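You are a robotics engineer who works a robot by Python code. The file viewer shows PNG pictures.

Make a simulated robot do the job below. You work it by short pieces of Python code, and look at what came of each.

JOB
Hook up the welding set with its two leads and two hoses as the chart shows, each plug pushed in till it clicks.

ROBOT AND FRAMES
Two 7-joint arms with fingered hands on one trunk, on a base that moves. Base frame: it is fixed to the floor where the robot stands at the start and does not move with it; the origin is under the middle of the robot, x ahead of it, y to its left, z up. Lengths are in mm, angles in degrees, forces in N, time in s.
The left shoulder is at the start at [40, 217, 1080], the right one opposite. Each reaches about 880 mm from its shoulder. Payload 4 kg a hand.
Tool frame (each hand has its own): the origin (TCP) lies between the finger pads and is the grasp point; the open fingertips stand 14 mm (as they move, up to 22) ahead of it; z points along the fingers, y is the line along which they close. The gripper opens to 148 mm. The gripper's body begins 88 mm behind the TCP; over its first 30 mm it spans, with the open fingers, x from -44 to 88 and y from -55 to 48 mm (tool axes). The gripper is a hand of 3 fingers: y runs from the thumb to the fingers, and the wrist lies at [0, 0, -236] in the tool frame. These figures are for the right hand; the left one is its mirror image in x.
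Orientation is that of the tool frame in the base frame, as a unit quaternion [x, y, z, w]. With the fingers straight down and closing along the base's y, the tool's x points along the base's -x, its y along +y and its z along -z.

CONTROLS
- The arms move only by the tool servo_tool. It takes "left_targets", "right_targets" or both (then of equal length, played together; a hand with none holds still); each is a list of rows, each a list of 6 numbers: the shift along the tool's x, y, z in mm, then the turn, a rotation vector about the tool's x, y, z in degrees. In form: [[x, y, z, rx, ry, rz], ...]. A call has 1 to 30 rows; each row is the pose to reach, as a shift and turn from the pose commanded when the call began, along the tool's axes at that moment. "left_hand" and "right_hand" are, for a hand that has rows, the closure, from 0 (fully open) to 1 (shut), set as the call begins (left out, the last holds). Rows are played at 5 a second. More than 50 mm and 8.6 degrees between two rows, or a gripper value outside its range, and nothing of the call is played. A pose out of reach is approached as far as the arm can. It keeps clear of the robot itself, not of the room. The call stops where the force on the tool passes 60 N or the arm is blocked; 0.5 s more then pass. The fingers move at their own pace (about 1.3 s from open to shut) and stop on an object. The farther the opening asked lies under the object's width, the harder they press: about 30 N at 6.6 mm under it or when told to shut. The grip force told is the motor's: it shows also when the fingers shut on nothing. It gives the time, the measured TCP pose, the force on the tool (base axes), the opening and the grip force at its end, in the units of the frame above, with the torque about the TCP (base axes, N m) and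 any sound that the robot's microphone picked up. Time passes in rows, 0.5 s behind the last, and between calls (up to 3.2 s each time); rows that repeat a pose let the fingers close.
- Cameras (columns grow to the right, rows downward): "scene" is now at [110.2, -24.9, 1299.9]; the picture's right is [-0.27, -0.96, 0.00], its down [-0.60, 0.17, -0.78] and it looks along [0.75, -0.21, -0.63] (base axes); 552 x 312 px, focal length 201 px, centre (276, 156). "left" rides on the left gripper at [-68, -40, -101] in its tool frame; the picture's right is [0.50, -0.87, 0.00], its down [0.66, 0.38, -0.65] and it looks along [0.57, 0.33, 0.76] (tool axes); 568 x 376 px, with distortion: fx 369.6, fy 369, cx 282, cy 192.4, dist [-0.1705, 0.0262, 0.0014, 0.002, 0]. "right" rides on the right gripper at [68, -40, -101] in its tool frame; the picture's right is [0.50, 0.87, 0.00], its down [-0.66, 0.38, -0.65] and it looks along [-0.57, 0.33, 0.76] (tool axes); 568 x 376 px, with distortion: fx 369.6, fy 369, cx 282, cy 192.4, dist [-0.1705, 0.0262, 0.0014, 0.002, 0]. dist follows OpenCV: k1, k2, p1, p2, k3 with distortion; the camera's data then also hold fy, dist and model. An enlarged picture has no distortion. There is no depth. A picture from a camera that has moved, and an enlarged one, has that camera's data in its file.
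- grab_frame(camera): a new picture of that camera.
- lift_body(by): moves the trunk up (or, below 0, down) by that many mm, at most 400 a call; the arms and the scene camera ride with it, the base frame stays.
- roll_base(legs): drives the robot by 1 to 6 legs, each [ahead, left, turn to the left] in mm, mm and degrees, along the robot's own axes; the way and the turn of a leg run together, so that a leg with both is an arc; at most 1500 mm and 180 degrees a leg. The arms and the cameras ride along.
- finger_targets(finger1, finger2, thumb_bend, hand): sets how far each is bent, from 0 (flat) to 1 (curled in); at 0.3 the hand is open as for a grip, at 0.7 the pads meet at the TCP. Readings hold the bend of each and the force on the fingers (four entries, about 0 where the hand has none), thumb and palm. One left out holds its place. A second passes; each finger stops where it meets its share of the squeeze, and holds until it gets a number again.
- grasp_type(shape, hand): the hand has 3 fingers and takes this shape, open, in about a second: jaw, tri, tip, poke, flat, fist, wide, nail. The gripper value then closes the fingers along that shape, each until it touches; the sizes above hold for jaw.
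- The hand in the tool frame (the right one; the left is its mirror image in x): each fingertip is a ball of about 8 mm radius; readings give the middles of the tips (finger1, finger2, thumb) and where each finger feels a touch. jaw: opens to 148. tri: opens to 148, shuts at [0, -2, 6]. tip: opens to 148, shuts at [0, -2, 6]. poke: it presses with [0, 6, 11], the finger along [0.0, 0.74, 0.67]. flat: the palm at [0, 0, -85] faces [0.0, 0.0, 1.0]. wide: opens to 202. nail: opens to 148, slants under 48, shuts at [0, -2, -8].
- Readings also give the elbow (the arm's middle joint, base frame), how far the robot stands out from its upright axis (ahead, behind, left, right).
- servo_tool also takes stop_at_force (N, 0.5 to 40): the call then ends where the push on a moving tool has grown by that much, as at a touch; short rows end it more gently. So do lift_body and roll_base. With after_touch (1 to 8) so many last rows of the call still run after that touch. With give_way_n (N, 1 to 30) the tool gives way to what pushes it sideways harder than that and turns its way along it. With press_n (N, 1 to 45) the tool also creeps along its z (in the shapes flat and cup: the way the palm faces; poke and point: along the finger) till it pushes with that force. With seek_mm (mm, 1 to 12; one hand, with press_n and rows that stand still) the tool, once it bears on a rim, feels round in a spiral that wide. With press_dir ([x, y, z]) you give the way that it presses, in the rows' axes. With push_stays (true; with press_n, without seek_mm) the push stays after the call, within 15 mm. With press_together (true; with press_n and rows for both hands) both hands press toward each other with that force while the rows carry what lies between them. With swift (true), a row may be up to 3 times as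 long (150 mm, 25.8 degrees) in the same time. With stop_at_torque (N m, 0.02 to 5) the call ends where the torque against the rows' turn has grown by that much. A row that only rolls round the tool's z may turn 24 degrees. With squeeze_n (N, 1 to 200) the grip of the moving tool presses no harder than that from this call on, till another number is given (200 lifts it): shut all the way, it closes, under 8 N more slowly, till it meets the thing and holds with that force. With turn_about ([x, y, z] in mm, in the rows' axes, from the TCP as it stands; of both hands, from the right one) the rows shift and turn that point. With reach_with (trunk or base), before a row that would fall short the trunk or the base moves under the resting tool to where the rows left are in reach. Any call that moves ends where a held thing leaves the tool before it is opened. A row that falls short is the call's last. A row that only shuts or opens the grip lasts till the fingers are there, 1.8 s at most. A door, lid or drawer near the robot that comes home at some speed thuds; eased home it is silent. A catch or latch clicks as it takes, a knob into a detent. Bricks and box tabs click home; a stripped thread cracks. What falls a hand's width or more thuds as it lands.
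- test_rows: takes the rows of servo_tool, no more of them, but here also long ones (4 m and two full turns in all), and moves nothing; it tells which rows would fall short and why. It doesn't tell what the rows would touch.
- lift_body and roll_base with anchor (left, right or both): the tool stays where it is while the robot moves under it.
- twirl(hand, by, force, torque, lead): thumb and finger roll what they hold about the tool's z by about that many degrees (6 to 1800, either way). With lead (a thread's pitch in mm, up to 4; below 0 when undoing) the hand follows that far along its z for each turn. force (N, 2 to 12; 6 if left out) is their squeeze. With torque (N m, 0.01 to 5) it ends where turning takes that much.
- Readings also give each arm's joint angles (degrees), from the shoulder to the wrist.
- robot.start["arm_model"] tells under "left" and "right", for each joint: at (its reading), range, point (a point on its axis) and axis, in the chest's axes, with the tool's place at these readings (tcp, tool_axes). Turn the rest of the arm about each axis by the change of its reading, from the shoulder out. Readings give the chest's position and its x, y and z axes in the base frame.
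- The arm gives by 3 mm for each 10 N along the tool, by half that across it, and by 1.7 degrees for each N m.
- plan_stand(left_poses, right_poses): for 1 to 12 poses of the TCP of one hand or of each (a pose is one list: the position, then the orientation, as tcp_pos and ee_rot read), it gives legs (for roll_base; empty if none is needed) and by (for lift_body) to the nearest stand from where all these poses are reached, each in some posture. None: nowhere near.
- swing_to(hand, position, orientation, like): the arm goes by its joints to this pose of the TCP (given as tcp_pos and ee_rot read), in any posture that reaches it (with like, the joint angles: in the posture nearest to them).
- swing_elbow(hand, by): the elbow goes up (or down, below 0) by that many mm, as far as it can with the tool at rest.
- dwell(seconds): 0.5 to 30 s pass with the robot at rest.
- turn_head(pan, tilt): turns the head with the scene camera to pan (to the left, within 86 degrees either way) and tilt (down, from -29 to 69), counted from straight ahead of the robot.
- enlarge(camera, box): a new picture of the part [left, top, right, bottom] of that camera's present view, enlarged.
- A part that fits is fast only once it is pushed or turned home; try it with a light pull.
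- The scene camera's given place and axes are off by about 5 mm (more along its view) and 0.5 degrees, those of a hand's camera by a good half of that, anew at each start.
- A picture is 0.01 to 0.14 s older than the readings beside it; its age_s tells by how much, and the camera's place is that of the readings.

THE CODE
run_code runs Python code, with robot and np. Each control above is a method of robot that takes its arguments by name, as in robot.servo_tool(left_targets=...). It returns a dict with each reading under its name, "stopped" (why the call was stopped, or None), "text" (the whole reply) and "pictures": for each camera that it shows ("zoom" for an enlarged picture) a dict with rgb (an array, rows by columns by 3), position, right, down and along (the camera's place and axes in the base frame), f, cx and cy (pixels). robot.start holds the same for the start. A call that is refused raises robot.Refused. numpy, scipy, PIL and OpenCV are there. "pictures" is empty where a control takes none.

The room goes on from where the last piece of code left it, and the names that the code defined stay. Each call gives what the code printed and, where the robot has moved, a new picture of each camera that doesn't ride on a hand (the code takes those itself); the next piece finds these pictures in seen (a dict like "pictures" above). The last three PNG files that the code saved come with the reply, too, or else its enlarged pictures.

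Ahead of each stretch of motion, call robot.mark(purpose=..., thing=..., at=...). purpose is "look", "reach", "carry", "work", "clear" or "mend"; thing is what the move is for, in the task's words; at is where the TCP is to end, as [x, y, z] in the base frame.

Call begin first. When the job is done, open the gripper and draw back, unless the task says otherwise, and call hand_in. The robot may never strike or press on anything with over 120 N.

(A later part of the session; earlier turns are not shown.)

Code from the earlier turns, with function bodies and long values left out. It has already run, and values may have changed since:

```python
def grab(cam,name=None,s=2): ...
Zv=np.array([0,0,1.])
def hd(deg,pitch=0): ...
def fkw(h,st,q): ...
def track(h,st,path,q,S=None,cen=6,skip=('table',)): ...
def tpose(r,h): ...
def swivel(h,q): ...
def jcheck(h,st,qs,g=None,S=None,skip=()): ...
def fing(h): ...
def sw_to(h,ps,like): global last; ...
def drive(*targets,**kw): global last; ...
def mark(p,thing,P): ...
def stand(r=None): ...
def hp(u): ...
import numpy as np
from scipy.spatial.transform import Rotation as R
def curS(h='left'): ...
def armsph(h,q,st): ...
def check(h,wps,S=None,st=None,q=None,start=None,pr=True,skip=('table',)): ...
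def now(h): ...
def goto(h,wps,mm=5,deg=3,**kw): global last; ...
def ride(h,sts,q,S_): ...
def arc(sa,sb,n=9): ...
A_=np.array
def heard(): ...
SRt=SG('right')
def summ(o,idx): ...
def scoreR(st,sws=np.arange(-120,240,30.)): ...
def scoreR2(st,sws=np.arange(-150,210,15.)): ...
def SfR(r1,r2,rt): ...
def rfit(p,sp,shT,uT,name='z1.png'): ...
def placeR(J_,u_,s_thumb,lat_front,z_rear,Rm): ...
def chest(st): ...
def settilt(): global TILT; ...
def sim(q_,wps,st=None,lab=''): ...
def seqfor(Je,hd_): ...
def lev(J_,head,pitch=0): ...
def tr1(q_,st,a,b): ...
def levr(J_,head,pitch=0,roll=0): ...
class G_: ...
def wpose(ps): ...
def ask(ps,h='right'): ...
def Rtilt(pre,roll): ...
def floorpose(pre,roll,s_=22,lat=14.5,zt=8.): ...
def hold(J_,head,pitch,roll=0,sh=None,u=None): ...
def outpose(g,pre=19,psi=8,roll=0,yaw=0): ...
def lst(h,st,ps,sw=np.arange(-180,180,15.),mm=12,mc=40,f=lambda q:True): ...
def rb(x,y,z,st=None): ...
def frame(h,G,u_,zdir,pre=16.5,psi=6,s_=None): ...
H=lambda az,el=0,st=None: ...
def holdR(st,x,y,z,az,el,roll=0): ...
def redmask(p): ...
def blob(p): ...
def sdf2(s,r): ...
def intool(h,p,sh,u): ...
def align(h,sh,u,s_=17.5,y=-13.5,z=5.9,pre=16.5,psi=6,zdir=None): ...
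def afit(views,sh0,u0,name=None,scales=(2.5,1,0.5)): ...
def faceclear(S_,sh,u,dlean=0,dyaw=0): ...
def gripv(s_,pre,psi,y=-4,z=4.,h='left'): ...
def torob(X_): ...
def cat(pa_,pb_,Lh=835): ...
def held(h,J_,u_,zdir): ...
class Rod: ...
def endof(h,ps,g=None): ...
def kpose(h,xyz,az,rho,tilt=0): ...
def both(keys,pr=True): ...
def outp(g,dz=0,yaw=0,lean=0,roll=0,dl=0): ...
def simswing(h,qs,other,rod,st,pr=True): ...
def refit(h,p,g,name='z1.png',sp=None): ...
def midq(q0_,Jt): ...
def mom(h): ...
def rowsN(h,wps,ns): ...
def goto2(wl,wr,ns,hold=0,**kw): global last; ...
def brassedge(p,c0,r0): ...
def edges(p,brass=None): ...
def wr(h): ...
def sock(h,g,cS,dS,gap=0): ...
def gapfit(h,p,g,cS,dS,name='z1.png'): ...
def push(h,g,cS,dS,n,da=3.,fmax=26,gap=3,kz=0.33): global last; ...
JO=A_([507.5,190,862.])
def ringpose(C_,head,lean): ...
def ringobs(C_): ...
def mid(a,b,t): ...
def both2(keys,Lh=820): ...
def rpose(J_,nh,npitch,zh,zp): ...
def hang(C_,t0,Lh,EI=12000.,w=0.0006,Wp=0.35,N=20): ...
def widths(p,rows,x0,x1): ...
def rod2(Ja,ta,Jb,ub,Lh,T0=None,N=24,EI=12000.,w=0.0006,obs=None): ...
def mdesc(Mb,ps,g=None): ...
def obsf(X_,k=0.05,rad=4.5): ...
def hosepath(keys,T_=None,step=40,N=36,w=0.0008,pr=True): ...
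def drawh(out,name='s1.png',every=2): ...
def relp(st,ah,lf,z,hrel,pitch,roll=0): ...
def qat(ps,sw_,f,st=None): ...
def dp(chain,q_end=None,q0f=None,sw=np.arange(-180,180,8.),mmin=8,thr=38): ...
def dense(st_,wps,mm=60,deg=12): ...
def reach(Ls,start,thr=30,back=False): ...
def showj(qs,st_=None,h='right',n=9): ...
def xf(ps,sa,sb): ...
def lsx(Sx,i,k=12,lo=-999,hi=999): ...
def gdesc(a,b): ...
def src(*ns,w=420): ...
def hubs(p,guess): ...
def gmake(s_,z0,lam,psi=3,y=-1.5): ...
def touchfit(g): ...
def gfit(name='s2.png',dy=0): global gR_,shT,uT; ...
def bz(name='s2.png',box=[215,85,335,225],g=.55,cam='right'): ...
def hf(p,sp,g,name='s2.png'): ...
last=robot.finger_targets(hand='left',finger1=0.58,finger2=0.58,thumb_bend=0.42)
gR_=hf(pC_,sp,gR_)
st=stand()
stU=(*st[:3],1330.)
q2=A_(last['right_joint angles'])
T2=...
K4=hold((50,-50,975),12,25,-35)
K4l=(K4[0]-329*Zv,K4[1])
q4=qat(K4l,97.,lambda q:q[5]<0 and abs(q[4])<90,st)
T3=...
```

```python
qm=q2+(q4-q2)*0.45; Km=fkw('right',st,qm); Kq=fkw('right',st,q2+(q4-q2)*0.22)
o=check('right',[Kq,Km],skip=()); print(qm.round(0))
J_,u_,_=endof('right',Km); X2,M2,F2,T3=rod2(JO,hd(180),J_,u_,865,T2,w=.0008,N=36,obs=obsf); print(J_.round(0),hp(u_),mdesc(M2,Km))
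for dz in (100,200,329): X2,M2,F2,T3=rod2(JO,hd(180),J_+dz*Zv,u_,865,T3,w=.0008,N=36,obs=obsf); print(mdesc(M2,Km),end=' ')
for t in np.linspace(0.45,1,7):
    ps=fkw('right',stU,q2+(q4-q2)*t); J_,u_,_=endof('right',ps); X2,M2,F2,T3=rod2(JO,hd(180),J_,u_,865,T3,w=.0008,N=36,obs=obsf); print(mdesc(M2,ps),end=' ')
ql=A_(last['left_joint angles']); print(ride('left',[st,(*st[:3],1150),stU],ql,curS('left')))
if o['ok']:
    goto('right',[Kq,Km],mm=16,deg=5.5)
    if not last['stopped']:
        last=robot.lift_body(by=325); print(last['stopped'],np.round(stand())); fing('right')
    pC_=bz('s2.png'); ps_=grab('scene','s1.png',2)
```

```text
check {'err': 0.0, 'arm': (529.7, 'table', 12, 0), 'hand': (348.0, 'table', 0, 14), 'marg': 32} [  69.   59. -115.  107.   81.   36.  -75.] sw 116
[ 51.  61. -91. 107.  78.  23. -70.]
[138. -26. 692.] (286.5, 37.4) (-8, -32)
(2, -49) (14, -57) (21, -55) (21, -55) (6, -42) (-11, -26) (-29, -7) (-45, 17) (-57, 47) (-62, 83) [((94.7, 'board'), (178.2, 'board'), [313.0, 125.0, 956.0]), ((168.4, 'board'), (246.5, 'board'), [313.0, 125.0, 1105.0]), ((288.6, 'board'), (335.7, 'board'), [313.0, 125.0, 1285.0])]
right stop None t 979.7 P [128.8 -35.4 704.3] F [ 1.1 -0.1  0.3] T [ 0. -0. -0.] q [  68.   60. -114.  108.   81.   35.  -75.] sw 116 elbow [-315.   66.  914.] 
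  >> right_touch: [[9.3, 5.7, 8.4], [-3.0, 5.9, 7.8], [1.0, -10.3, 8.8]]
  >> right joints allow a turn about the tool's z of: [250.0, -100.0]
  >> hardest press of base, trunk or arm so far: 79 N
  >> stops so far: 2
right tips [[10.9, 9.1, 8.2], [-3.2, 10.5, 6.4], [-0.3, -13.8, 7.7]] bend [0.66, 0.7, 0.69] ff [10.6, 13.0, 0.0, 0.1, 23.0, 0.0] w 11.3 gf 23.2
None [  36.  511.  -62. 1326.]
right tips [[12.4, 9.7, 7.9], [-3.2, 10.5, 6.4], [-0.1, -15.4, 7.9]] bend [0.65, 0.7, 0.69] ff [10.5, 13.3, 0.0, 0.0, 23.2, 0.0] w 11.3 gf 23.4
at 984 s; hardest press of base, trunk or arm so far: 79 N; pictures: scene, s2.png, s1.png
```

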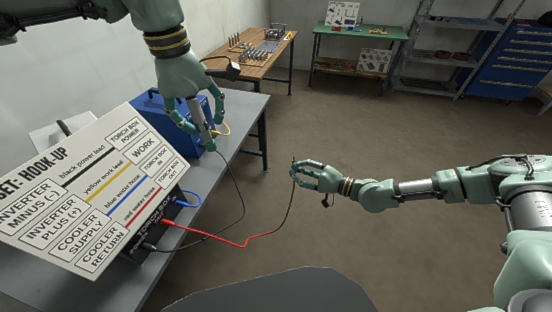

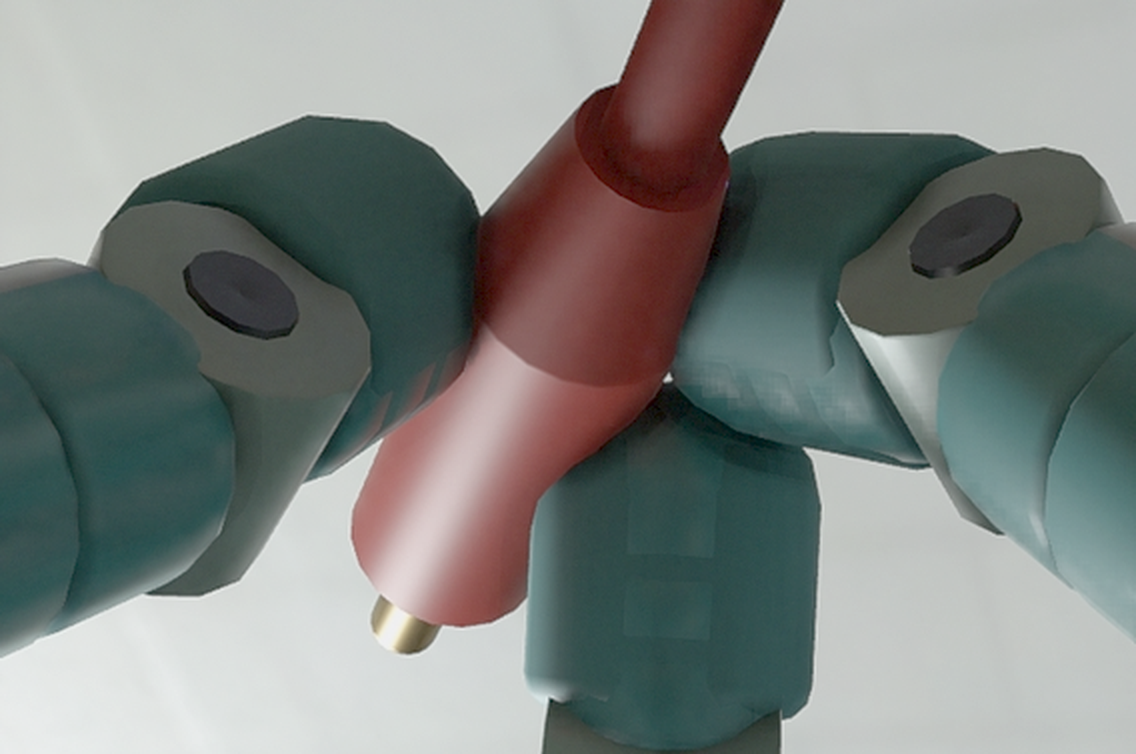

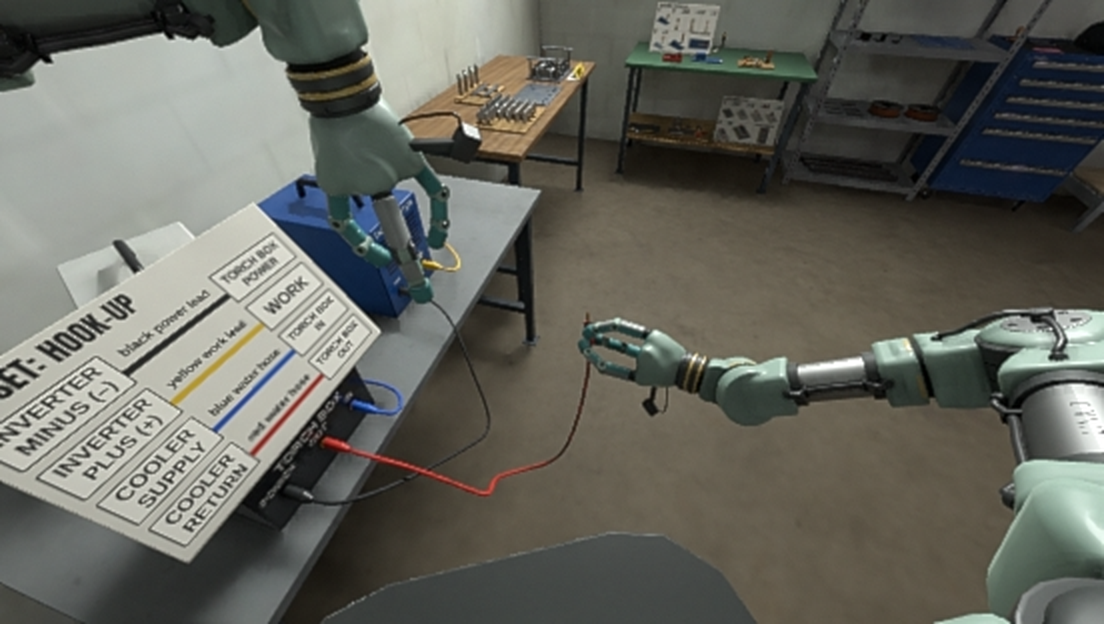

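```python
sp=dict(body=[(550,142),(500,198),(372,470),(352,525),(358,565),(385,600),(425,622),(465,627),(500,618),(522,598),(690,300)],
 rear=[(612,86),(585,100),(574,130),(590,168),(620,195),(655,210),(695,208),(722,185)],ring=[(500,345),(550,376),(600,386),(640,384)],pin=[(378,598),(371,622),(382,647),(405,655),(427,647),(438,628)])
gR_=hf(pC_,sp,gR_); SRg=curS('right'); print(faceclear(SRg,gR_[0]-A_([-1.5,1,2.5]),gR_[1])); mom('right')
settilt(); stU=stand(); qn=A_(last['right_joint angles'])
K4=hold((50,-30,975),12,25,-35)
for sw_ in (97.,105.):
    q4=qat(K4,sw_,lambda q:q[5]<0 and abs(q[4])<90,stU); print(q4.round(0))
showj([qn,q4],stU,n=6)
ql=A_(last['left_joint angles'])
for nm,q_ in (('now',ql),('old park',A_([-8,119,-63,115,139,-8,-126.]))):
    P_,R_=fkw('left',stU,q_); W=armsph('left',q_,stU)[1]; f=lambda v:np.round([(v-[*stU[:2],0])@hd(stU[2]),(v-[*stU[:2],0])@hd(stU[2]+90),v[2]])
    print(nm,'tcp',f(P_),'elbow',f(W[3]),'wrist',f(W[5]))
```

```text
res px [-1, -1, -3, -2, 1, 1, 1, 0, -1, -4, -6, 0, -2, 0, -1, 0, -1, 24, 1, 0, 1, 1, 0, 1, 2, 3, 2, 0, 3] sd [0.6, 0.4, 0.4, 0.3, 0.1]
sh [ 148.4  -59.8 1046.1] (289.1, 44.9) J [ 137.3  -27.7 1012.2] | tool: s 19.7 y -1.4 z 12.9 yaw -9.9 prelean 17.8
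(np.float64(-2.2), 11, array([-32.,  18., -38.,  10.]))
right F [0.3 0.3 0.8] M tool [ 13. -56.   2.]
[ 37.  69. -70. 123.  23. -32. -66.]
[ 54.  70. -92. 123.  10. -31. -49.]
  0.00 [ 129.  -33. 1029.] z [344.  -8.] u [287.  37.] dev 0 elb [-310.   64. 1238.]
  0.20 [ 131.   19. 1016.] z [354. -14.] u [309.  42.] dev 52 elb [-322.   72. 1235.]
  0.40 [119.  47. 995.] z [360. -22.] u [331.  43.] dev 79 elb [-333.   80. 1233.]
  0.60 [100.  47. 976.] z [357. -30.] u [351.  40.] dev 79 elb [-344.   88. 1233.]
  0.80 [ 79.  21. 970.] z [347. -35.] u [ 4. 33.] dev 51 elb [-355.   96. 1233.]
  1.00 [ 59. -22. 989.] z [332. -34.] u [12. 25.] dev 0 elb [-366.  104. 1235.]
now tcp [ 470.   59. 1279.] elbow [ 354.  332. 1476.] wrist [ 466.   79. 1513.]
old park tcp [201. 575. 982.] elbow [  74.  550. 1477.] wrist [ 158.  585. 1213.]
at 984 s; hardest press of base, trunk or arm so far: 79 N; pictures: s2.png
```

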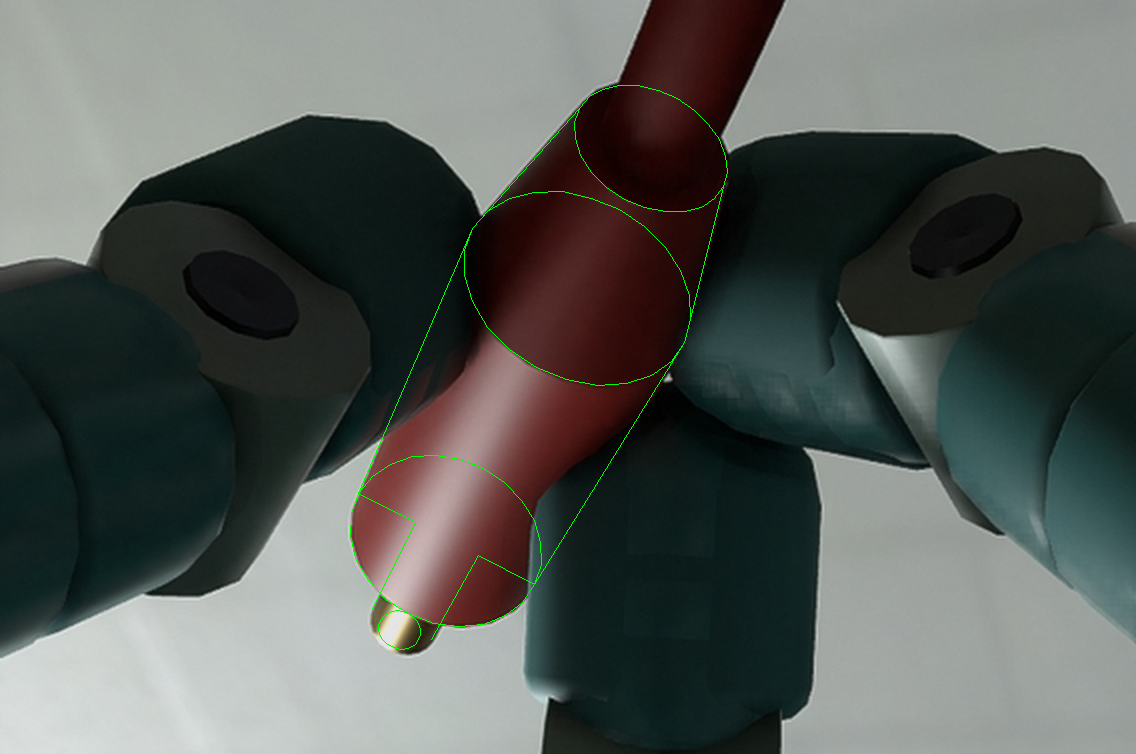

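```python
shT,uT=gmake(19.5,12.5,18,-5,-1)
for J_,hh,pp,ro in (((90,20,990),12,42,-25),((90,20,990),15,42,-40),((90,20,990),20,40,-35),((90,20,990),10,38,-35)):
    K4=hold(J_,hh,pp,ro); X2,M2,F2,T4=rod2(JO,hd(180),A_(J_,float),hd(hh,pp),865,T3,w=.0008,N=36,obs=obsf); print(J_,hh,pp,ro,'z',hp(K4[1][:,2]),mdesc(M2,K4))
    for sw_ in (95.,105.,115.):
        try: q4=qat(K4,sw_,lambda q:q[5]<0 and abs(q[4])<100,stU)
        except Exception: print('none'); continue
        q=q4; mg=99; stV=(J_[0]-120,J_[1]+650,0,stU[3])
        for s_ in arc(stU,stV,9)[1:]:
            o=track('right',s_,[K4,K4,K4],q,S=SRt,cen=0); q=o['q'][-1]; mg=min(mg,o['marg'])
        print('  ',sw_,q4.round(0).astype(int).tolist(),'->',q.round(0).astype(int).tolist(),'m',mg,'sw',round(swivel('right',q)))
```

```text
(90, 20, 990) 12 42 -25 z (345.5, -25.7) (-41, 31)
   95.0 [32, 67, -65, 124, 28, -17, -66] -> [-15, 100, -102, 104, -43, -111, 113] m 20 sw -149
   105.0 [52, 69, -90, 124, -8, -16, -27] -> [-15, 100, -102, 104, -43, -111, 113] m 20 sw -149
   115.0 [71, 67, -115, 124, -35, -21, 6] -> [53, 115, -143, 104, -75, -73, 96] m 4 sw 177
(90, 20, 990) 15 42 -40 z (334.6, -19.6) (-33, 41)
   95.0 [24, 65, -65, 128, -16, -30, -30] -> [-32, 96, -85, 110, -23, -125, 107] m 16 sw -147
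   105.0 [42, 66, -88, 128, -28, -35, -10] -> [10, 98, -122, 110, -32, -116, 99] m 16 sw -154
   115.0 [61, 65, -112, 128, -35, -43, 5] -> [29, 100, -137, 110, -37, -110, 94] m 10 sw -159
(90, 20, 990) 20 40 -35 z (343.5, -23.5) (-40, 41)
   95.0 [28, 67, -64, 124, 12, -17, -60] -> [-27, 98, -92, 105, -36, -118, 108] m 20 sw -146
   105.0 [47, 69, -88, 124, -20, -19, -23] -> [-6, 99, -109, 105, -41, -112, 104] m 20 sw -151
   115.0 [67, 67, -113, 124, -39, -25, 3] -> [29, 103, -135, 105, -53, -99, 96] m 12 sw -162
(90, 20, 990) 10 38 -35 z (333.0, -25.1) (-39, 42)
   95.0 [32, 65, -71, 130, -1, -38, -35] -> [-11, 100, -102, 114, -31, -111, 99] m 13 sw -153
   105.0 [51, 66, -95, 130, -12, -41, -17] -> [27, 105, -131, 114, -43, -96, 88] m 13 sw -165
   115.0 [69, 64, -117, 130, -20, -47, -2] -> [40, 109, -139, 114, -49, -87, 82] m 8 sw -173
at 984 s; hardest press of base, trunk or arm so far: 79 N; pictures: none, as the robot has not moved
```

```python
K4=hold((90,20,1000),20,42,-32); q4=qat(K4,103.,lambda q:q[5]<0 and abs(q[4])<100,stU); print(q4.round(0)); showj([qn,q4],stU,n=5)
mark('carry','red water hose plug to COOLER RETURN',K4[0])
try: sw_to('right',K4,[float(x) for x in q4])
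except robot.Refused as e: print('refused',e)
fing('right'); pC_=bz('s2.png'); ps_=grab('scene','s1.png',2)
```

```text
[ 45.  70. -83. 123. -10. -12. -34.]
  0.00 [ 129.  -33. 1029.] z [344.  -8.] u [286.  41.] dev 0 elb [-310.   64. 1238.]
  0.25 [ 133.   33. 1026.] z [357. -11.] u [310.  48.] dev 38 elb [-326.   76. 1229.]
  0.50 [ 122.   66. 1011.] z [  2. -17.] u [337.  51.] dev 48 elb [-342.   89. 1223.]
  0.75 [ 106.   61. 1001.] z [358. -23.] u [ 2. 49.] dev 39 elb [-357.  103. 1220.]
  1.00 [  92.   28. 1017.] z [347. -23.] u [20. 42.] dev 0 elb [-372.  116. 1220.]
right stop None t 987.3 P [  93.    27.8 1017.6] F [ 0.8 -0.2 -1. ] T [ 0.  -0.1  0. ] q [ 45.  70. -82. 124.  -9. -13. -35.] sw 103 elbow [-372.  117. 1222.] err [ 0.5 -0.7 -0. ] 0.21
  >> right_touch: [[9.2, 4.9, 7.5], [-2.8, 5.7, 7.8], [1.4, -9.7, 9.5]]
  >> hardest press of base, trunk or arm so far: 79 N
  >> stops so far: 2
right tips [[12.4, 9.7, 7.9], [-3.6, 10.0, 5.8], [0.5, -14.0, 7.4]] bend [0.65, 0.7, 0.69] ff [10.3, 13.4, 0.0, 0.1, 22.0, 0.0] w 11.2 gf 22.8
at 987 s; hardest press of base, trunk or arm so far: 79 N; pictures: scene, s2.png, s1.png
```

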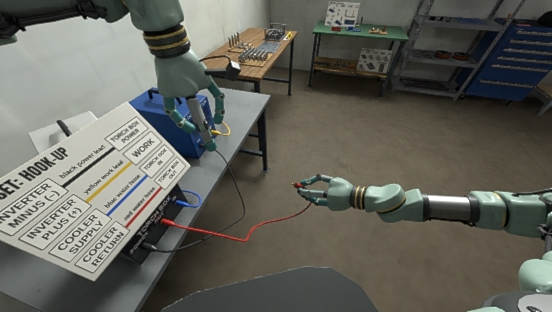

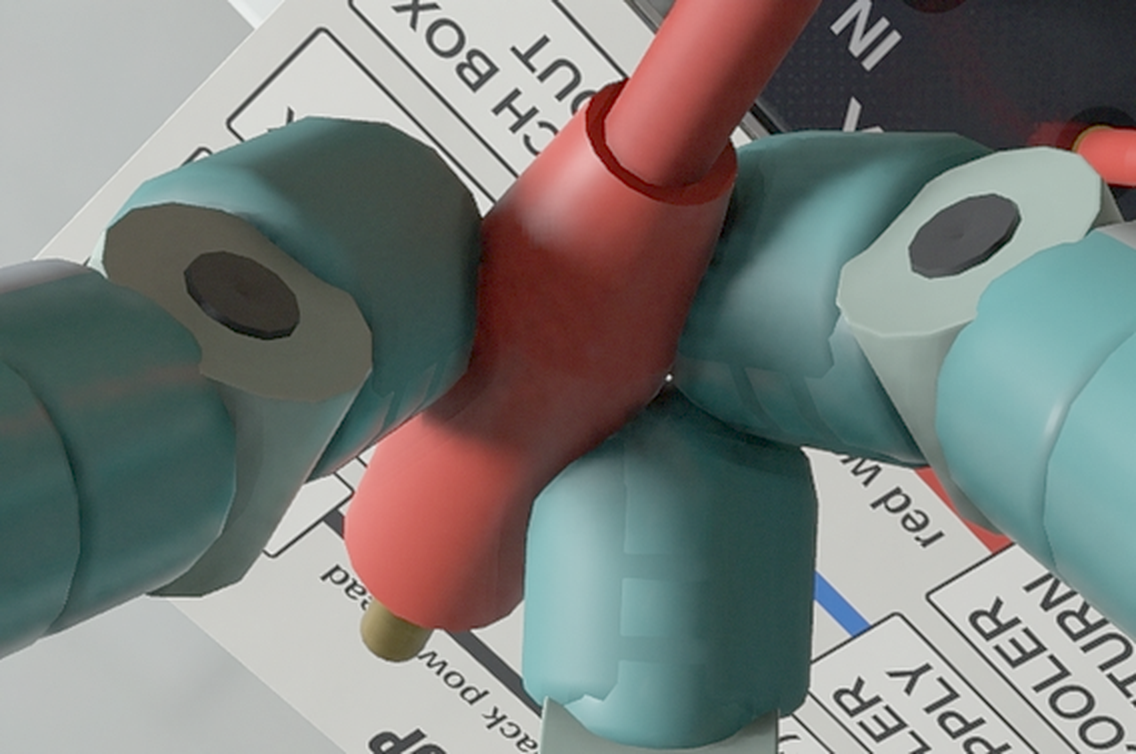

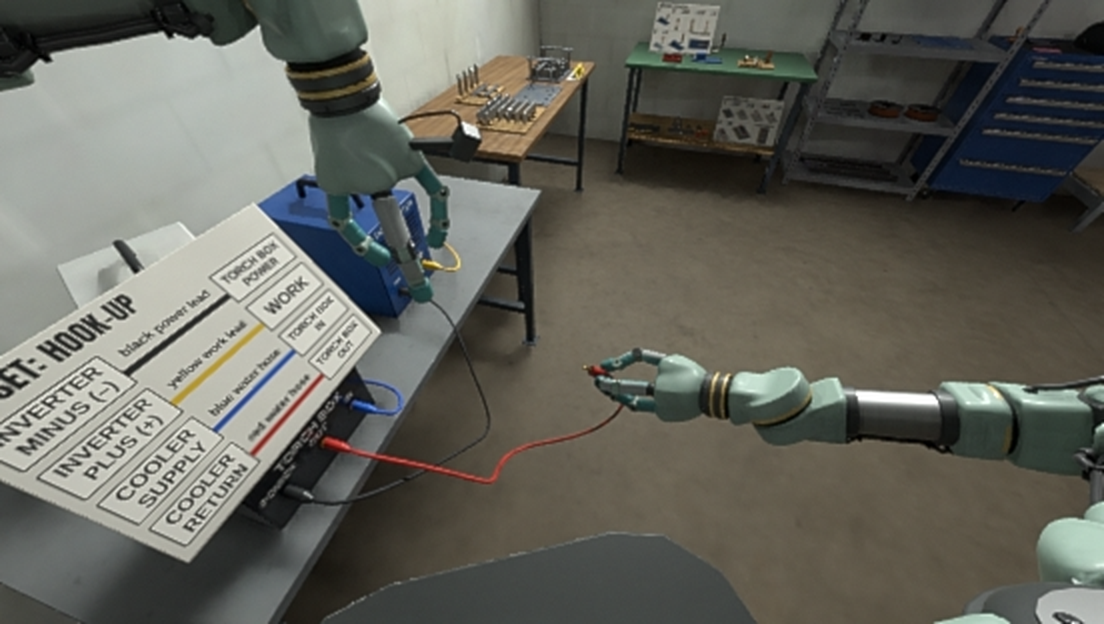

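```python
settilt(); stU=stand(); PL,RL=now('left'); ql=A_(last['left_joint angles'])
def relw(st_,ah,lf_,z): return A_([st_[0],st_[1],z])+ah*hd(st_[2])+lf_*hd(st_[2]+90)
Rz=lambda d_:R.from_rotvec(Zv*np.radians(d_)).as_matrix()
for yw in (0,40,80):
    Lw=[(relw(stU,400,330,1270),Rz(yw*.45)@RL),(relw(stU,230,520,1220),Rz(yw*.8)@RL),(relw(stU,110,570,1130),Rz(yw)@RL)]
    print(yw,end=' '); o=check('left',Lw,skip=()); qpk=o['q'][-1]
    print('   ',ride('left',[(880,1075,8,1326),(920,905,8,1326)],qpk,curS('left')))
K4=now('right'); q4=A_(last['right_joint angles']); J4=endof('right',K4)[0]
for ah in (0,60):
    stV=(*(J4-ah*hd(8)+595*hd(98))[:2],8,stU[3]); q=q4; mg=99
    for s_ in arc(stU,stV,9)[1:]:
        o=track('right',s_,[K4,K4,K4],q,S=SRt,cen=0); q=o['q'][-1]; mg=min(mg,o['marg'])
    print(np.round(stV),q.round(0).astype(int).tolist(),'m',mg,'sw',round(swivel('right',q)))
    off=J4[:2]-A_(stV[:2]); print(ride('right',[(a_-off[0],l_-off[1],8,stU[3]) for a_,l_ in ((400,490),(600,490),(750,490),(900,490),(980,490),(990,350))],q,SRg))
```

```text
0 check {'err': 97.3, 'arm': (241.4, 'board', 6, 10), 'hand': (111.6, 'board', 9, 27), 'marg': 3} [  22.  134.  -57.  128.  -85.   66. -167.] sw 137
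    [((121.4, 'cab'), (121.4, 'cab'), [948.0, 1621.0, 1142.0]), ((81.4, 'cab'), (81.4, 'cab'), [988.0, 1451.0, 1142.0])]
40 check {'err': 0.3, 'arm': (240.1, 'board', 6, 10), 'hand': (123.5, 'board', 7, 27), 'marg': 3} [  79.  131.  -80.  122. -111.  101. -169.] sw 95
    [((211.0, 'cab'), (179.0, 'cab'), [910.0, 1655.0, 1132.0]), ((171.0, 'cab'), (139.0, 'cab'), [950.0, 1485.0, 1132.0])]
80 check {'err': 0.3, 'arm': (239.1, 'board', 6, 10), 'hand': (113.2, 'board', 2, 31), 'marg': 3} [ 118.  130.  -88.  125. -155.  152. -158.] sw 61
    [((213.9, 'cab'), (152.6, 'cab'), [910.0, 1655.0, 1132.0]), ((173.9, 'cab'), (112.6, 'cab'), [950.0, 1485.0, 1132.0])]
[   7.  608.    8. 1326.] [-63, 0, 75, 107, -73, 56, -21] m 3 sw 80
[((376.9, 'board'), (176.8, 'board'), [403.0, 499.0, 1019.0]), ((218.6, 'board'), (58.3, 'board'), [603.0, 499.0, 1019.0]), ((122.7, 'board'), (37.8, 'board'), [753.0, 499.0, 1019.0]), ((95.3, 'board'), (79.2, 'chartbase'), [903.0, 499.0, 1019.0]), ((122.4, 'board'), (115.1, 'chartbase'), [983.0, 499.0, 1019.0]), ((45.5, 'board'), (54.2, 'board'), [993.0, 359.0, 1019.0])]
[ -53.  600.    8. 1326.] [-1, 94, -127, 115, -26, -138, 113] m 19 sw -134
[((310.8, 'board'), (176.7, 'board'), [402.0, 499.0, 1019.0]), ((151.4, 'board'), (58.2, 'board'), [602.0, 499.0, 1019.0]), ((65.1, 'board'), (37.7, 'board'), [752.0, 499.0, 1019.0]), ((80.5, 'board'), (79.1, 'chartbase'), [902.0, 499.0, 1019.0]), ((119.8, 'board'), (115.0, 'chartbase'), [982.0, 499.0, 1019.0]), ((54.5, 'board'), (54.1, 'board'), [992.0, 359.0, 1019.0])]
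at 987 s; hardest press of base, trunk or arm so far: 79 N; pictures: none, as the robot has not moved
```

```python
f=lambda v:np.round([(v-[*stU[:2],0])@hd(stU[2]),(v-[*stU[:2],0])@hd(stU[2]+90),v[2]])
for dq in ([0,95,0,0,0,0,0],[-20,100,0,15,0,0,0],[-30,100,10,20,0,-10,0],[-40,100,10,20,0,-20,0]):
    q_=ql+dq; P_,R_=fkw('left',stU,q_); W=armsph('left',q_,stU)[1]
    print(q_.round(0),'tcp',f(P_),'elbow',f(W[3]),'wrist',f(W[5]),jcheck('left',stU,np.linspace(ql,q_,15),S=curS('left'))[:2],ride('left',[(880,1075,8,1326),(920,905,8,1326)],q_,curS('left')))
for ah,lat,hh in ((60,595,8),(100,595,8),(100,595,0),(140,595,4),(100,630,4)):
    stV=(*(J4-ah*hd(hh)+lat*hd(90+hh))[:2],hh,stU[3]); q=q4; mg=99; tr=[]
    for s_ in arc(stU,stV,15)[1:]:
        o=track('right',s_,[K4,K4],q,S=SRt,cen=0); q=o['q'][-1]; mg=min(mg,o['marg']); tr.append((round(swivel('right',q)),round(q[5])))
    print(np.round(stV),q.round(0).astype(int).tolist(),'m',mg,tr[::3])
```

```text
[ 116.  118.  -93.   94. -101.  110. -132.] tcp [ 252.  598. 1176.] elbow [ -91.  554. 1264.] wrist [ 133.  694. 1355.] ((216.5, 'board', 11, 9), (29.1, 'board', 0, 11)) [((187.9, 'cab'), (75.6, 'cab'), [1047.0, 1703.0, 1178.0]), ((147.9, 'cab'), (35.6, 'cab'), [1087.0, 1533.0, 1178.0])]
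[  96.  123.  -93.  109. -101.  110. -132.] tcp [ 163.  534. 1111.] elbow [-133.  540. 1309.] wrist [ 129.  636. 1321.] ((143.4, 'board', 12, 9), (30.6, 'board', 4, 10)) [((183.9, 'cab'), (108.9, 'cab'), [968.0, 1627.0, 1113.0]), ((143.9, 'cab'), (68.9, 'cab'), [1008.0, 1457.0, 1113.0])]
[  86.  123.  -83.  114. -101.  100. -132.] tcp [ 183.  552. 1133.] elbow [-134.  540. 1344.] wrist [ 136.  611. 1357.] ((143.2, 'board', 12, 9), (37.9, 'board', 4, 10)) [((173.5, 'cab'), (99.9, 'cab'), [985.0, 1647.0, 1136.0]), ((133.5, 'cab'), (59.9, 'cab'), [1025.0, 1477.0, 1136.0])]
[  76.  123.  -83.  114. -101.   90. -132.] tcp [ 175.  574. 1109.] elbow [-128.  540. 1374.] wrist [ 140.  611. 1339.] ((108.5, 'board', 12, 9), (14.3, 'board', 2, 10)) [((169.9, 'cab'), (104.0, 'cab'), [974.0, 1668.0, 1111.0]), ((129.9, 'cab'), (64.0, 'cab'), [1014.0, 1498.0, 1111.0])]
[ -53.  600.    8. 1326.] [-62, 4, 69, 115, -78, 45, -7] m 4 [(105, -11), (117, -15), (90, 20), (84, 33), (81, 42)]
[ -92.  595.    8. 1326.] [-24, 97, -98, 118, -28, -130, 107] m 19 [(105, -11), (117, -17), (166, -68), (-169, -94), (-148, -120)]
[ -10.  614.    0. 1326.] [-62, 11, 66, 112, -76, 47, -11] m 3 [(105, -11), (112, -9), (99, 12), (86, 33), (82, 43)]
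[ -92.  603.    4. 1326.] [-63, 14, 61, 118, 112, -32, -155] m 3 [(104, -11), (114, -14), (104, -3), (90, -20), (82, -31)]
[ -54.  641.    4. 1326.] [-62, 14, 67, 109, -75, 42, -7] m 3 [(105, -10), (110, -6), (100, 10), (86, 30), (81, 40)]
at 987 s; hardest press of base, trunk or arm so far: 79 N; pictures: none, as the robot has not moved
```

```python
def tb(ways,q,cen=0):
    s0=stU; mg=99; tr=[]
    for w in ways:
        for s_ in arc(s0,(*w,stU[3]),9)[1:]:
            o=track('right',s_,[K4,K4],q,S=SRt,cen=cen); q=o['q'][-1]; mg=min(mg,o['marg']); tr.append((round(swivel('right',q)),round(q[5])))
        s0=(*w,stU[3])
    return q.round(0).astype(int).tolist(),'m',mg,tr[1::3]
E_=(*(J4-90*hd(8)+595*hd(98))[:2],8)
for ways in ([(-60,500,-50),E_],[(-60,520,-35),E_],[(0,520,-30),E_],[(20,500,-30),E_],[(-100,520,-45),E_]):
    for cen in (0,6): print(np.round(ways[0]),cen,tb(ways,q4,cen))
print(ride('left',arc(stU,(*E_,stU[3]),6),ql,curS('left')))
```

```text
[-60 500 -50] 0 ([-6, 97, -116, 117, -31, -128, 105], 'm', 13, [(102, -16), (101, -23), (99, -31), (142, -49), (-169, -95)])
[-60 500 -50] 6 ([-12, 96, -111, 117, -30, -129, 107], 'm', 13, [(102, -16), (100, -23), (98, -30), (142, -50), (-167, -97)])
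[-60 520 -35] 0 ([-14, 96, -109, 117, -29, -130, 107], 'm', 12, [(104, -15), (110, -23), (122, -37), (167, -72), (-160, -106)])
[-60 520 -35] 6 ([-13, 96, -110, 117, -29, -130, 107], 'm', 12, [(104, -15), (109, -23), (121, -37), (167, -72), (-160, -105)])
[  0 520 -30] 0 ([-26, 96, -98, 117, -27, -133, 109], 'm', 11, [(106, -14), (128, -30), (163, -65), (-171, -92), (-151, -116)])
[  0 520 -30] 6 ([-15, 96, -108, 117, -29, -130, 107], 'm', 11, [(106, -14), (128, -30), (161, -63), (-174, -88), (-154, -112)])
[ 20 500 -30] 0 ([-27, 96, -97, 117, -26, -133, 109], 'm', 9, [(107, -14), (134, -35), (170, -71), (-167, -96), (-149, -118)])
[ 20 500 -30] 6 ([-15, 96, -108, 117, -29, -130, 107], 'm', 9, [(107, -14), (134, -35), (168, -68), (-170, -92), (-152, -114)])
[-100  520  -45] 0 ([-5, 97, -117, 117, -31, -128, 105], 'm', 14, [(102, -17), (100, -24), (98, -32), (141, -51), (-169, -95)])
[-100  520  -45] 6 ([-11, 96, -111, 117, -30, -129, 106], 'm', 14, [(101, -17), (99, -24), (97, -32), (141, -51), (-168, -97)])
[((284.8, 'board'), (334.4, 'board'), [311.0, 126.0, 1279.0]), ((293.4, 'board'), (276.9, 'board'), [382.0, 231.0, 1280.0]), ((348.3, 'board'), (245.4, 'board'), [426.0, 350.0, 1280.0]), ((371.4, 'board'), (254.2, 'board'), [439.0, 476.0, 1280.0]), ((428.6, 'board'), (306.3, 'board'), [422.0, 602.0, 1281.0]), ((520.9, 'board'), (409.6, 'board'), [376.0, 720.0, 1281.0])]
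at 987 s; hardest press of base, trunk or arm so far: 79 N; pictures: none, as the robot has not moved
```

```python
mark('carry','red water hose plug to COOLER RETURN',K4[0])
drive((-35,520,-33),anchor='right'); q=A_(last['right_joint angles']); print(last['stopped'],q.round(0),round(swivel('right',q)),tpose(last,'right')[0].round(0)); fing('right')
if not last['stopped'] and q[5]<-22 and swivel('right',q)%360>108:
    drive(E_,anchor='right'); q=A_(last['right_joint angles']); print(last['stopped'],q.round(0),round(swivel('right',q)),tpose(last,'right')[0].round(0)); fing('right')
pC_=bz('s2.png'); ps_=grab('scene','s1.png',2)
```

```text
stand [ -31.8  517.7  -33.1 1326.1] None chest [ -28.5  515.5 1326.1] [0.0009, -0.0035, 1.0] []
None [ -9.  91. -52. 134. -51. -46.  28.] 139 [  91.   30. 1018.]
right tips [[12.4, 9.7, 7.9], [-3.6, 10.0, 5.8], [0.5, -14.0, 7.4]] bend [0.65, 0.7, 0.69] ff [10.5, 13.4, 0.0, 0.1, 22.1, 0.0] w 11.2 gf 22.8
stand [ -86.2  593.2    7.6 1326.3] None chest [ -82.2  593.7 1326.3] [0.0011, -0.0029, 1.0] []
None [ -12.   96. -110.  118.  -30. -129.  106.] -141 [  88.   30. 1017.]
right tips [[12.4, 9.7, 7.9], [-3.6, 10.0, 5.8], [0.5, -14.0, 7.4]] bend [0.65, 0.7, 0.69] ff [10.6, 13.3, 0.0, 0.0, 22.2, 0.0] w 11.5 gf 22.6
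at 999 s; hardest press of base, trunk or arm so far: 79 N; pictures: scene, s2.png, s1.png
```

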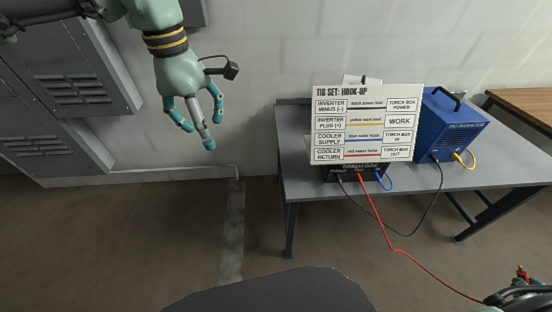

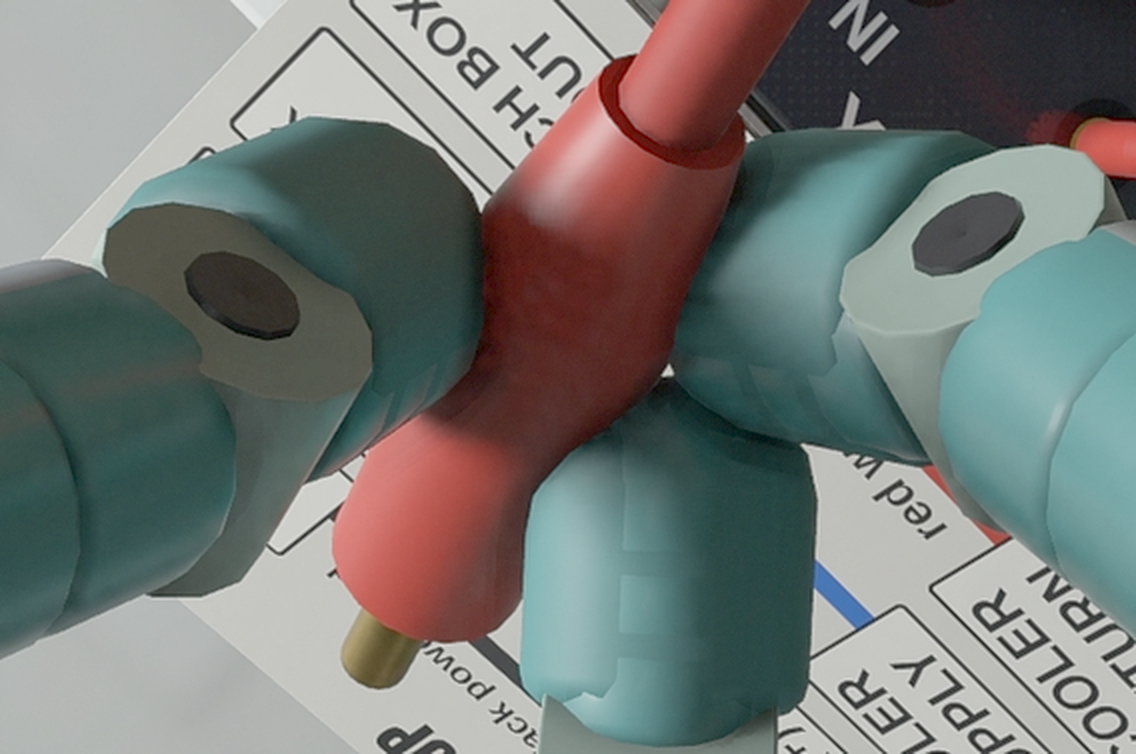

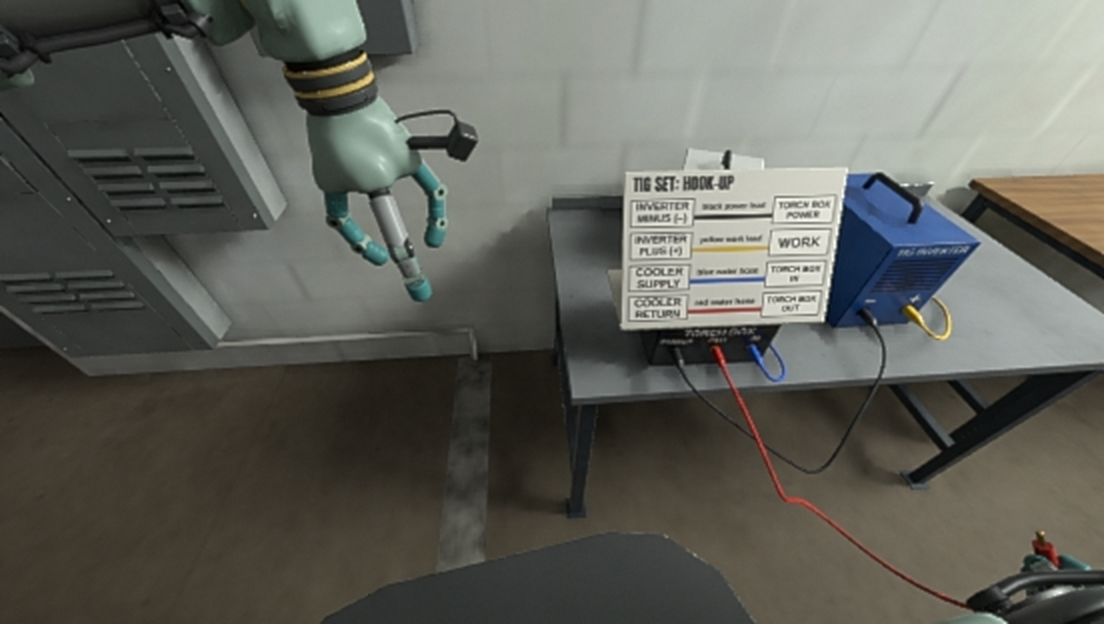

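```python
sp=dict(body=[(560,124),(500,192),(352,490),(333,540),(338,578),(365,610),(405,634),(445,641),(490,633),(515,608),(700,262)],
 rear=[(630,56),(606,66),(598,88),(612,122),(645,150),(680,166),(715,169),(738,158),(745,135)],pin=[(358,614),(342,650),(352,677),(378,688),(398,682),(417,643)])
gR_=hf(pC_,sp,gR_); SRg=curS('right'); print(faceclear(SRg,gR_[0]-A_([-1.5,1,2.5]),gR_[1])); mom('right'); print(last.get('right_touch'))
```

```text
res px [-3, -3, -3, -1, 4, 2, 2, 0, 1, -1, -10, 1, -1, -1, -1, 0, -4, 18, 1, 1, 1, 0, 0, 0, 0, 2] sd [0.8, 0.2, 0.2, 0.2, 0.4]
sh [ 117.    32.8 1034.3] (27.8, 47.3) J [ 88.2  17.7 999. ] | tool: s 20.2 y -1.3 z 14.0 yaw -7.0 prelean 10.5
(np.float64(-9.8), 11, array([-33.,  19., -38.,  10.]))
right F [-0.1  0.7 -1.8] M tool [ 23. -46.  37.]
[[10.1, 5.2, 7.7], [-3.0, 6.8, 8.8], [1.2, -9.9, 9.3]]
at 999 s; hardest press of base, trunk or arm so far: 79 N; pictures: s2.png
```

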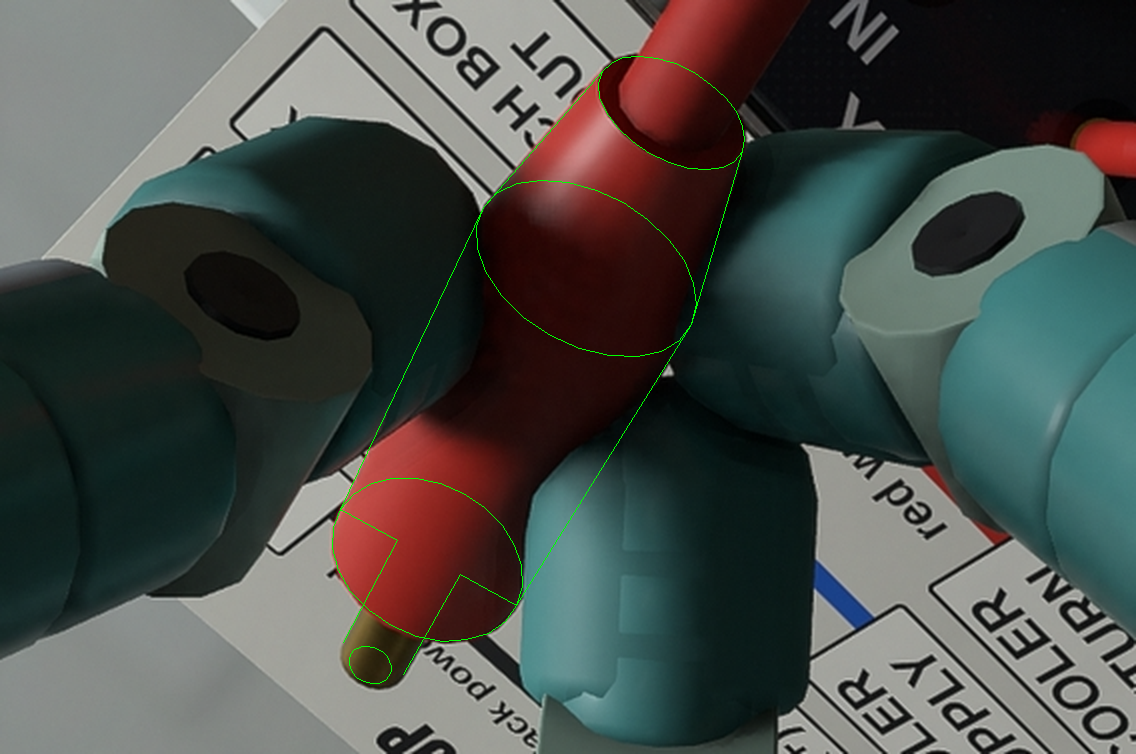

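```python
sp0=dict(body=[(560,137),(500,197),(368,465),(345,525),(352,565),(380,600),(420,624),(460,630),(500,622),(520,600)],
 rear=[(622,81),(598,90),(586,115),(600,155),(630,185),(665,203),(700,203),(728,188),(737,160)],pin=[(373,600),(360,628),(370,652),(395,662),(418,653),(432,630)])
g987=hf(pC_,sp0,gR_,None)
sp1=dict(body=[(560,124),(500,192),(352,490),(333,540),(338,578),(365,610),(405,634),(445,641),(490,633),(515,608)],
 rear=[(626,57),(606,66),(598,88),(612,122),(645,150),(680,166),(715,169),(738,158),(745,135)],pin=[(358,614),(342,650),(352,677),(378,688),(398,682),(417,643)])
g999=hf(pC_,sp1,gR_,None)
for g in (g987,g999):
    J_=g[0]-48*g[1]; print([ (J_+s_*g[1]).round(1).tolist() for s_ in (0,10,20,30,48)])
settilt(); Pn,Rn=now('right'); J_,u_,_=endof('right',(Pn,Rn),gR_); print(J_.round(0),hp(u_))
```

```text
res px [-3, 1, -1, 0, 1, 0, 0, 0, 2, -3, -1, 0, 0, 0, -1, -1, 20, 1, 1, 1, 0, 3, 0, 1, 2] sd [0.8, 0.2, 0.1, 0.2, 0.3]
sh [ 118.1   33.  1032.8] (24.7, 41.7) J [  85.5   18.  1000.9] | tool: s 20.2 y -1.3 z 12.8 yaw -8.6 prelean 16.2
res px [-3, -3, -3, -1, 4, 2, 2, 0, 0, -1, 1, -1, -1, -1, 0, -4, 13, 1, 1, 1, 0, 0, 0, 0, 2] sd [0.9, 0.2, 0.2, 0.2, 0.4]
sh [ 116.6   32.8 1034.2] (27.7, 47.1) J [ 87.7  17.6 999.1] | tool: s 20.4 y -1.4 z 13.7 yaw -7.1 prelean 10.7
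[[19.2, -4.2, 7.2], [9.7, -2.8, 9.9], [0.2, -1.4, 12.7], [-9.3, 0.1, 15.5], [-26.4, 2.7, 20.6]]
[[19.9, -3.9, 9.9], [10.2, -2.7, 11.8], [0.4, -1.5, 13.6], [-9.3, -0.2, 15.5], [-26.9, 1.9, 18.8]]
[ 88.  17. 999.] (27.8, 47.3)
at 999 s; hardest press of base, trunk or arm so far: 79 N; pictures: none, as the robot has not moved
```

```python
gR_=g999; shT,uT=gR_
keysD=[((88,17,1000),388,47),((154,374,1000),388,47),((374,485,1000),388,47),((600,485,1000),388,47),((780,485,1000),388,47),((930,470,1000),388,47),((1000,400,1000),388,47),((1060,345,1000),388,47),((990,335,900),375,25)]
X2,M2,F2,T4=rod2(JO,hd(180),A_([88,17,1000.]),hd(28,47),865,T3,w=.0008,N=36,obs=obsf)
outD,TD=hosepath(keysD,T4); drawh(outD)
sV=stand(); qV=A_(last['right_joint angles']); off=J_[:2]-A_(sV[:2]); print(off.round(0))
print(ride('right',[(a_-off[0],l_-off[1],sV[2],sV[3]) for a_,l_ in ((500,485),(600,485),(700,485),(780,485),(850,485),(930,470),(1000,400),(1060,345))],qV,SRg))
```

```text
[ 154.  374. 1000.] 388 47 M (-20, 15) maxM [40 16] F 0.4 low [164. 203. 669.]
[ 374.  485. 1000.] 388 47 M (-26, 40) maxM [26 40] F 0.5 low [205. 294. 684.]
[ 600.  485. 1000.] 388 47 M (-47, 40) maxM [47 46] F 0.5 low [333. 380. 681.]
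[ 780.  485. 1000.] 388 47 M (-4, 57) maxM [39 60] F 0.6 low [370. 414. 765.]
[ 930.  470. 1000.] 388 47 M (4, 51) maxM [ 4 55] F 0.4 low [468. 425. 804.]
[1000.  400. 1000.] 388 47 M (6, 57) maxM [ 6 57] F 0.5 low [533. 409. 805.]
[1060.  345. 1000.] 388 47 M (14, 65) maxM [14 65] F 0.7 low [565. 378. 806.]
[990. 335. 900.] 375 25 M (-3, 60) maxM [ 6 62] F 0.6 low [563. 423. 806.]
[ 175. -576.]
[((254.0, 'board'), (105.5, 'board'), [498.0, 495.0, 1019.0]), ((174.8, 'board'), (57.0, 'board'), [598.0, 495.0, 1019.0]), ((103.9, 'board'), (46.0, 'board'), [698.0, 495.0, 1019.0]), ((61.1, 'board'), (42.0, 'board'), [778.0, 495.0, 1019.0]), ((55.6, 'board'), (76.6, 'chartbase'), [848.0, 495.0, 1019.0]), ((70.7, 'board'), (76.2, 'chartbase'), [928.0, 480.0, 1019.0]), ((71.3, 'board'), (72.2, 'board'), [998.0, 410.0, 1019.0]), ((111.2, 'board'), (98.6, 'cooler'), [1058.0, 355.0, 1019.0])]
at 999 s; hardest press of base, trunk or arm so far: 79 N; pictures: s1.png
```

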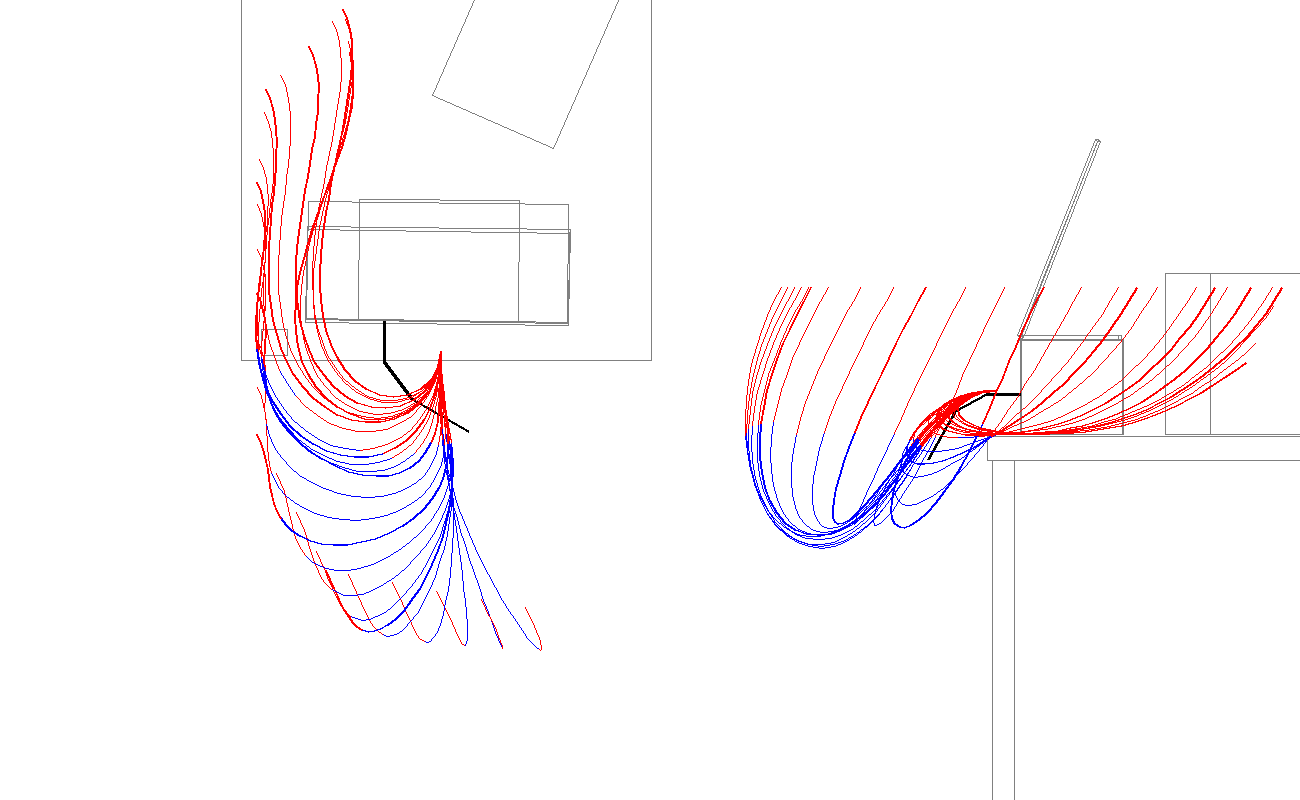

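```python
ways=[(-25,930,7.6),(200,1062,7.6),(590,1060,7.6)]
print(ride('left',[(590,1060,7.6,1326)],A_(last['left_joint angles']),curS('left')))
mark('carry','red water hose plug to COOLER RETURN',A_([765,490,1018.]))
drive(*ways[:2]); print(last['stopped'],tpose(last,'right')[0].round(0),wr('right')[0].round(1)); fing('right')
if not last['stopped'] and last['right_grip_force']>15:
    drive(ways[2]); print(last['stopped'],tpose(last,'right')[0].round(0),wr('right')[0].round(1)); fing('right')
last=robot.turn_head(pan=-84,tilt=42)
pC_=bz('s2.png'); ps_=grab('scene','s1.png',2)
```

```text
[((109.9, 'cab2'), (101.2, 'cab2'), [1052.0, 1182.0, 1280.0])]
stand [ 214.4 1094.2    7.5 1329.1] None chest [ 218.4 1094.7 1329.1] [0.0225, 0.0184, 0.9996] []
None [ 374.  495. 1021.] [-0.2 -0.2 -0.6]
right tips [[12.4, 9.7, 7.9], [-1.6, 10.3, 5.3], [0.5, -14.0, 7.4]] bend [0.65, 0.7, 0.69] ff [10.6, 14.0, 0.1, 0.0, 22.9, 0.0] w 11.4 gf 23.5
stand [ 599.5 1092.     7.7 1329.8] None chest [ 603.4 1092.6 1329.8] [0.0217, 0.0198, 0.9996] []
None [ 760.  492. 1022.] [-0.4  0.6 -0.7]
right tips [[12.4, 9.7, 7.9], [-1.6, 10.3, 5.3], [0.5, -14.0, 7.4]] bend [0.65, 0.7, 0.69] ff [11.1, 14.0, 0.0, 0.1, 23.0, 0.1] w 11.4 gf 23.7
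at 1010 s; hardest press of base, trunk or arm so far: 79 N; pictures: scene, s2.png, s1.png
```

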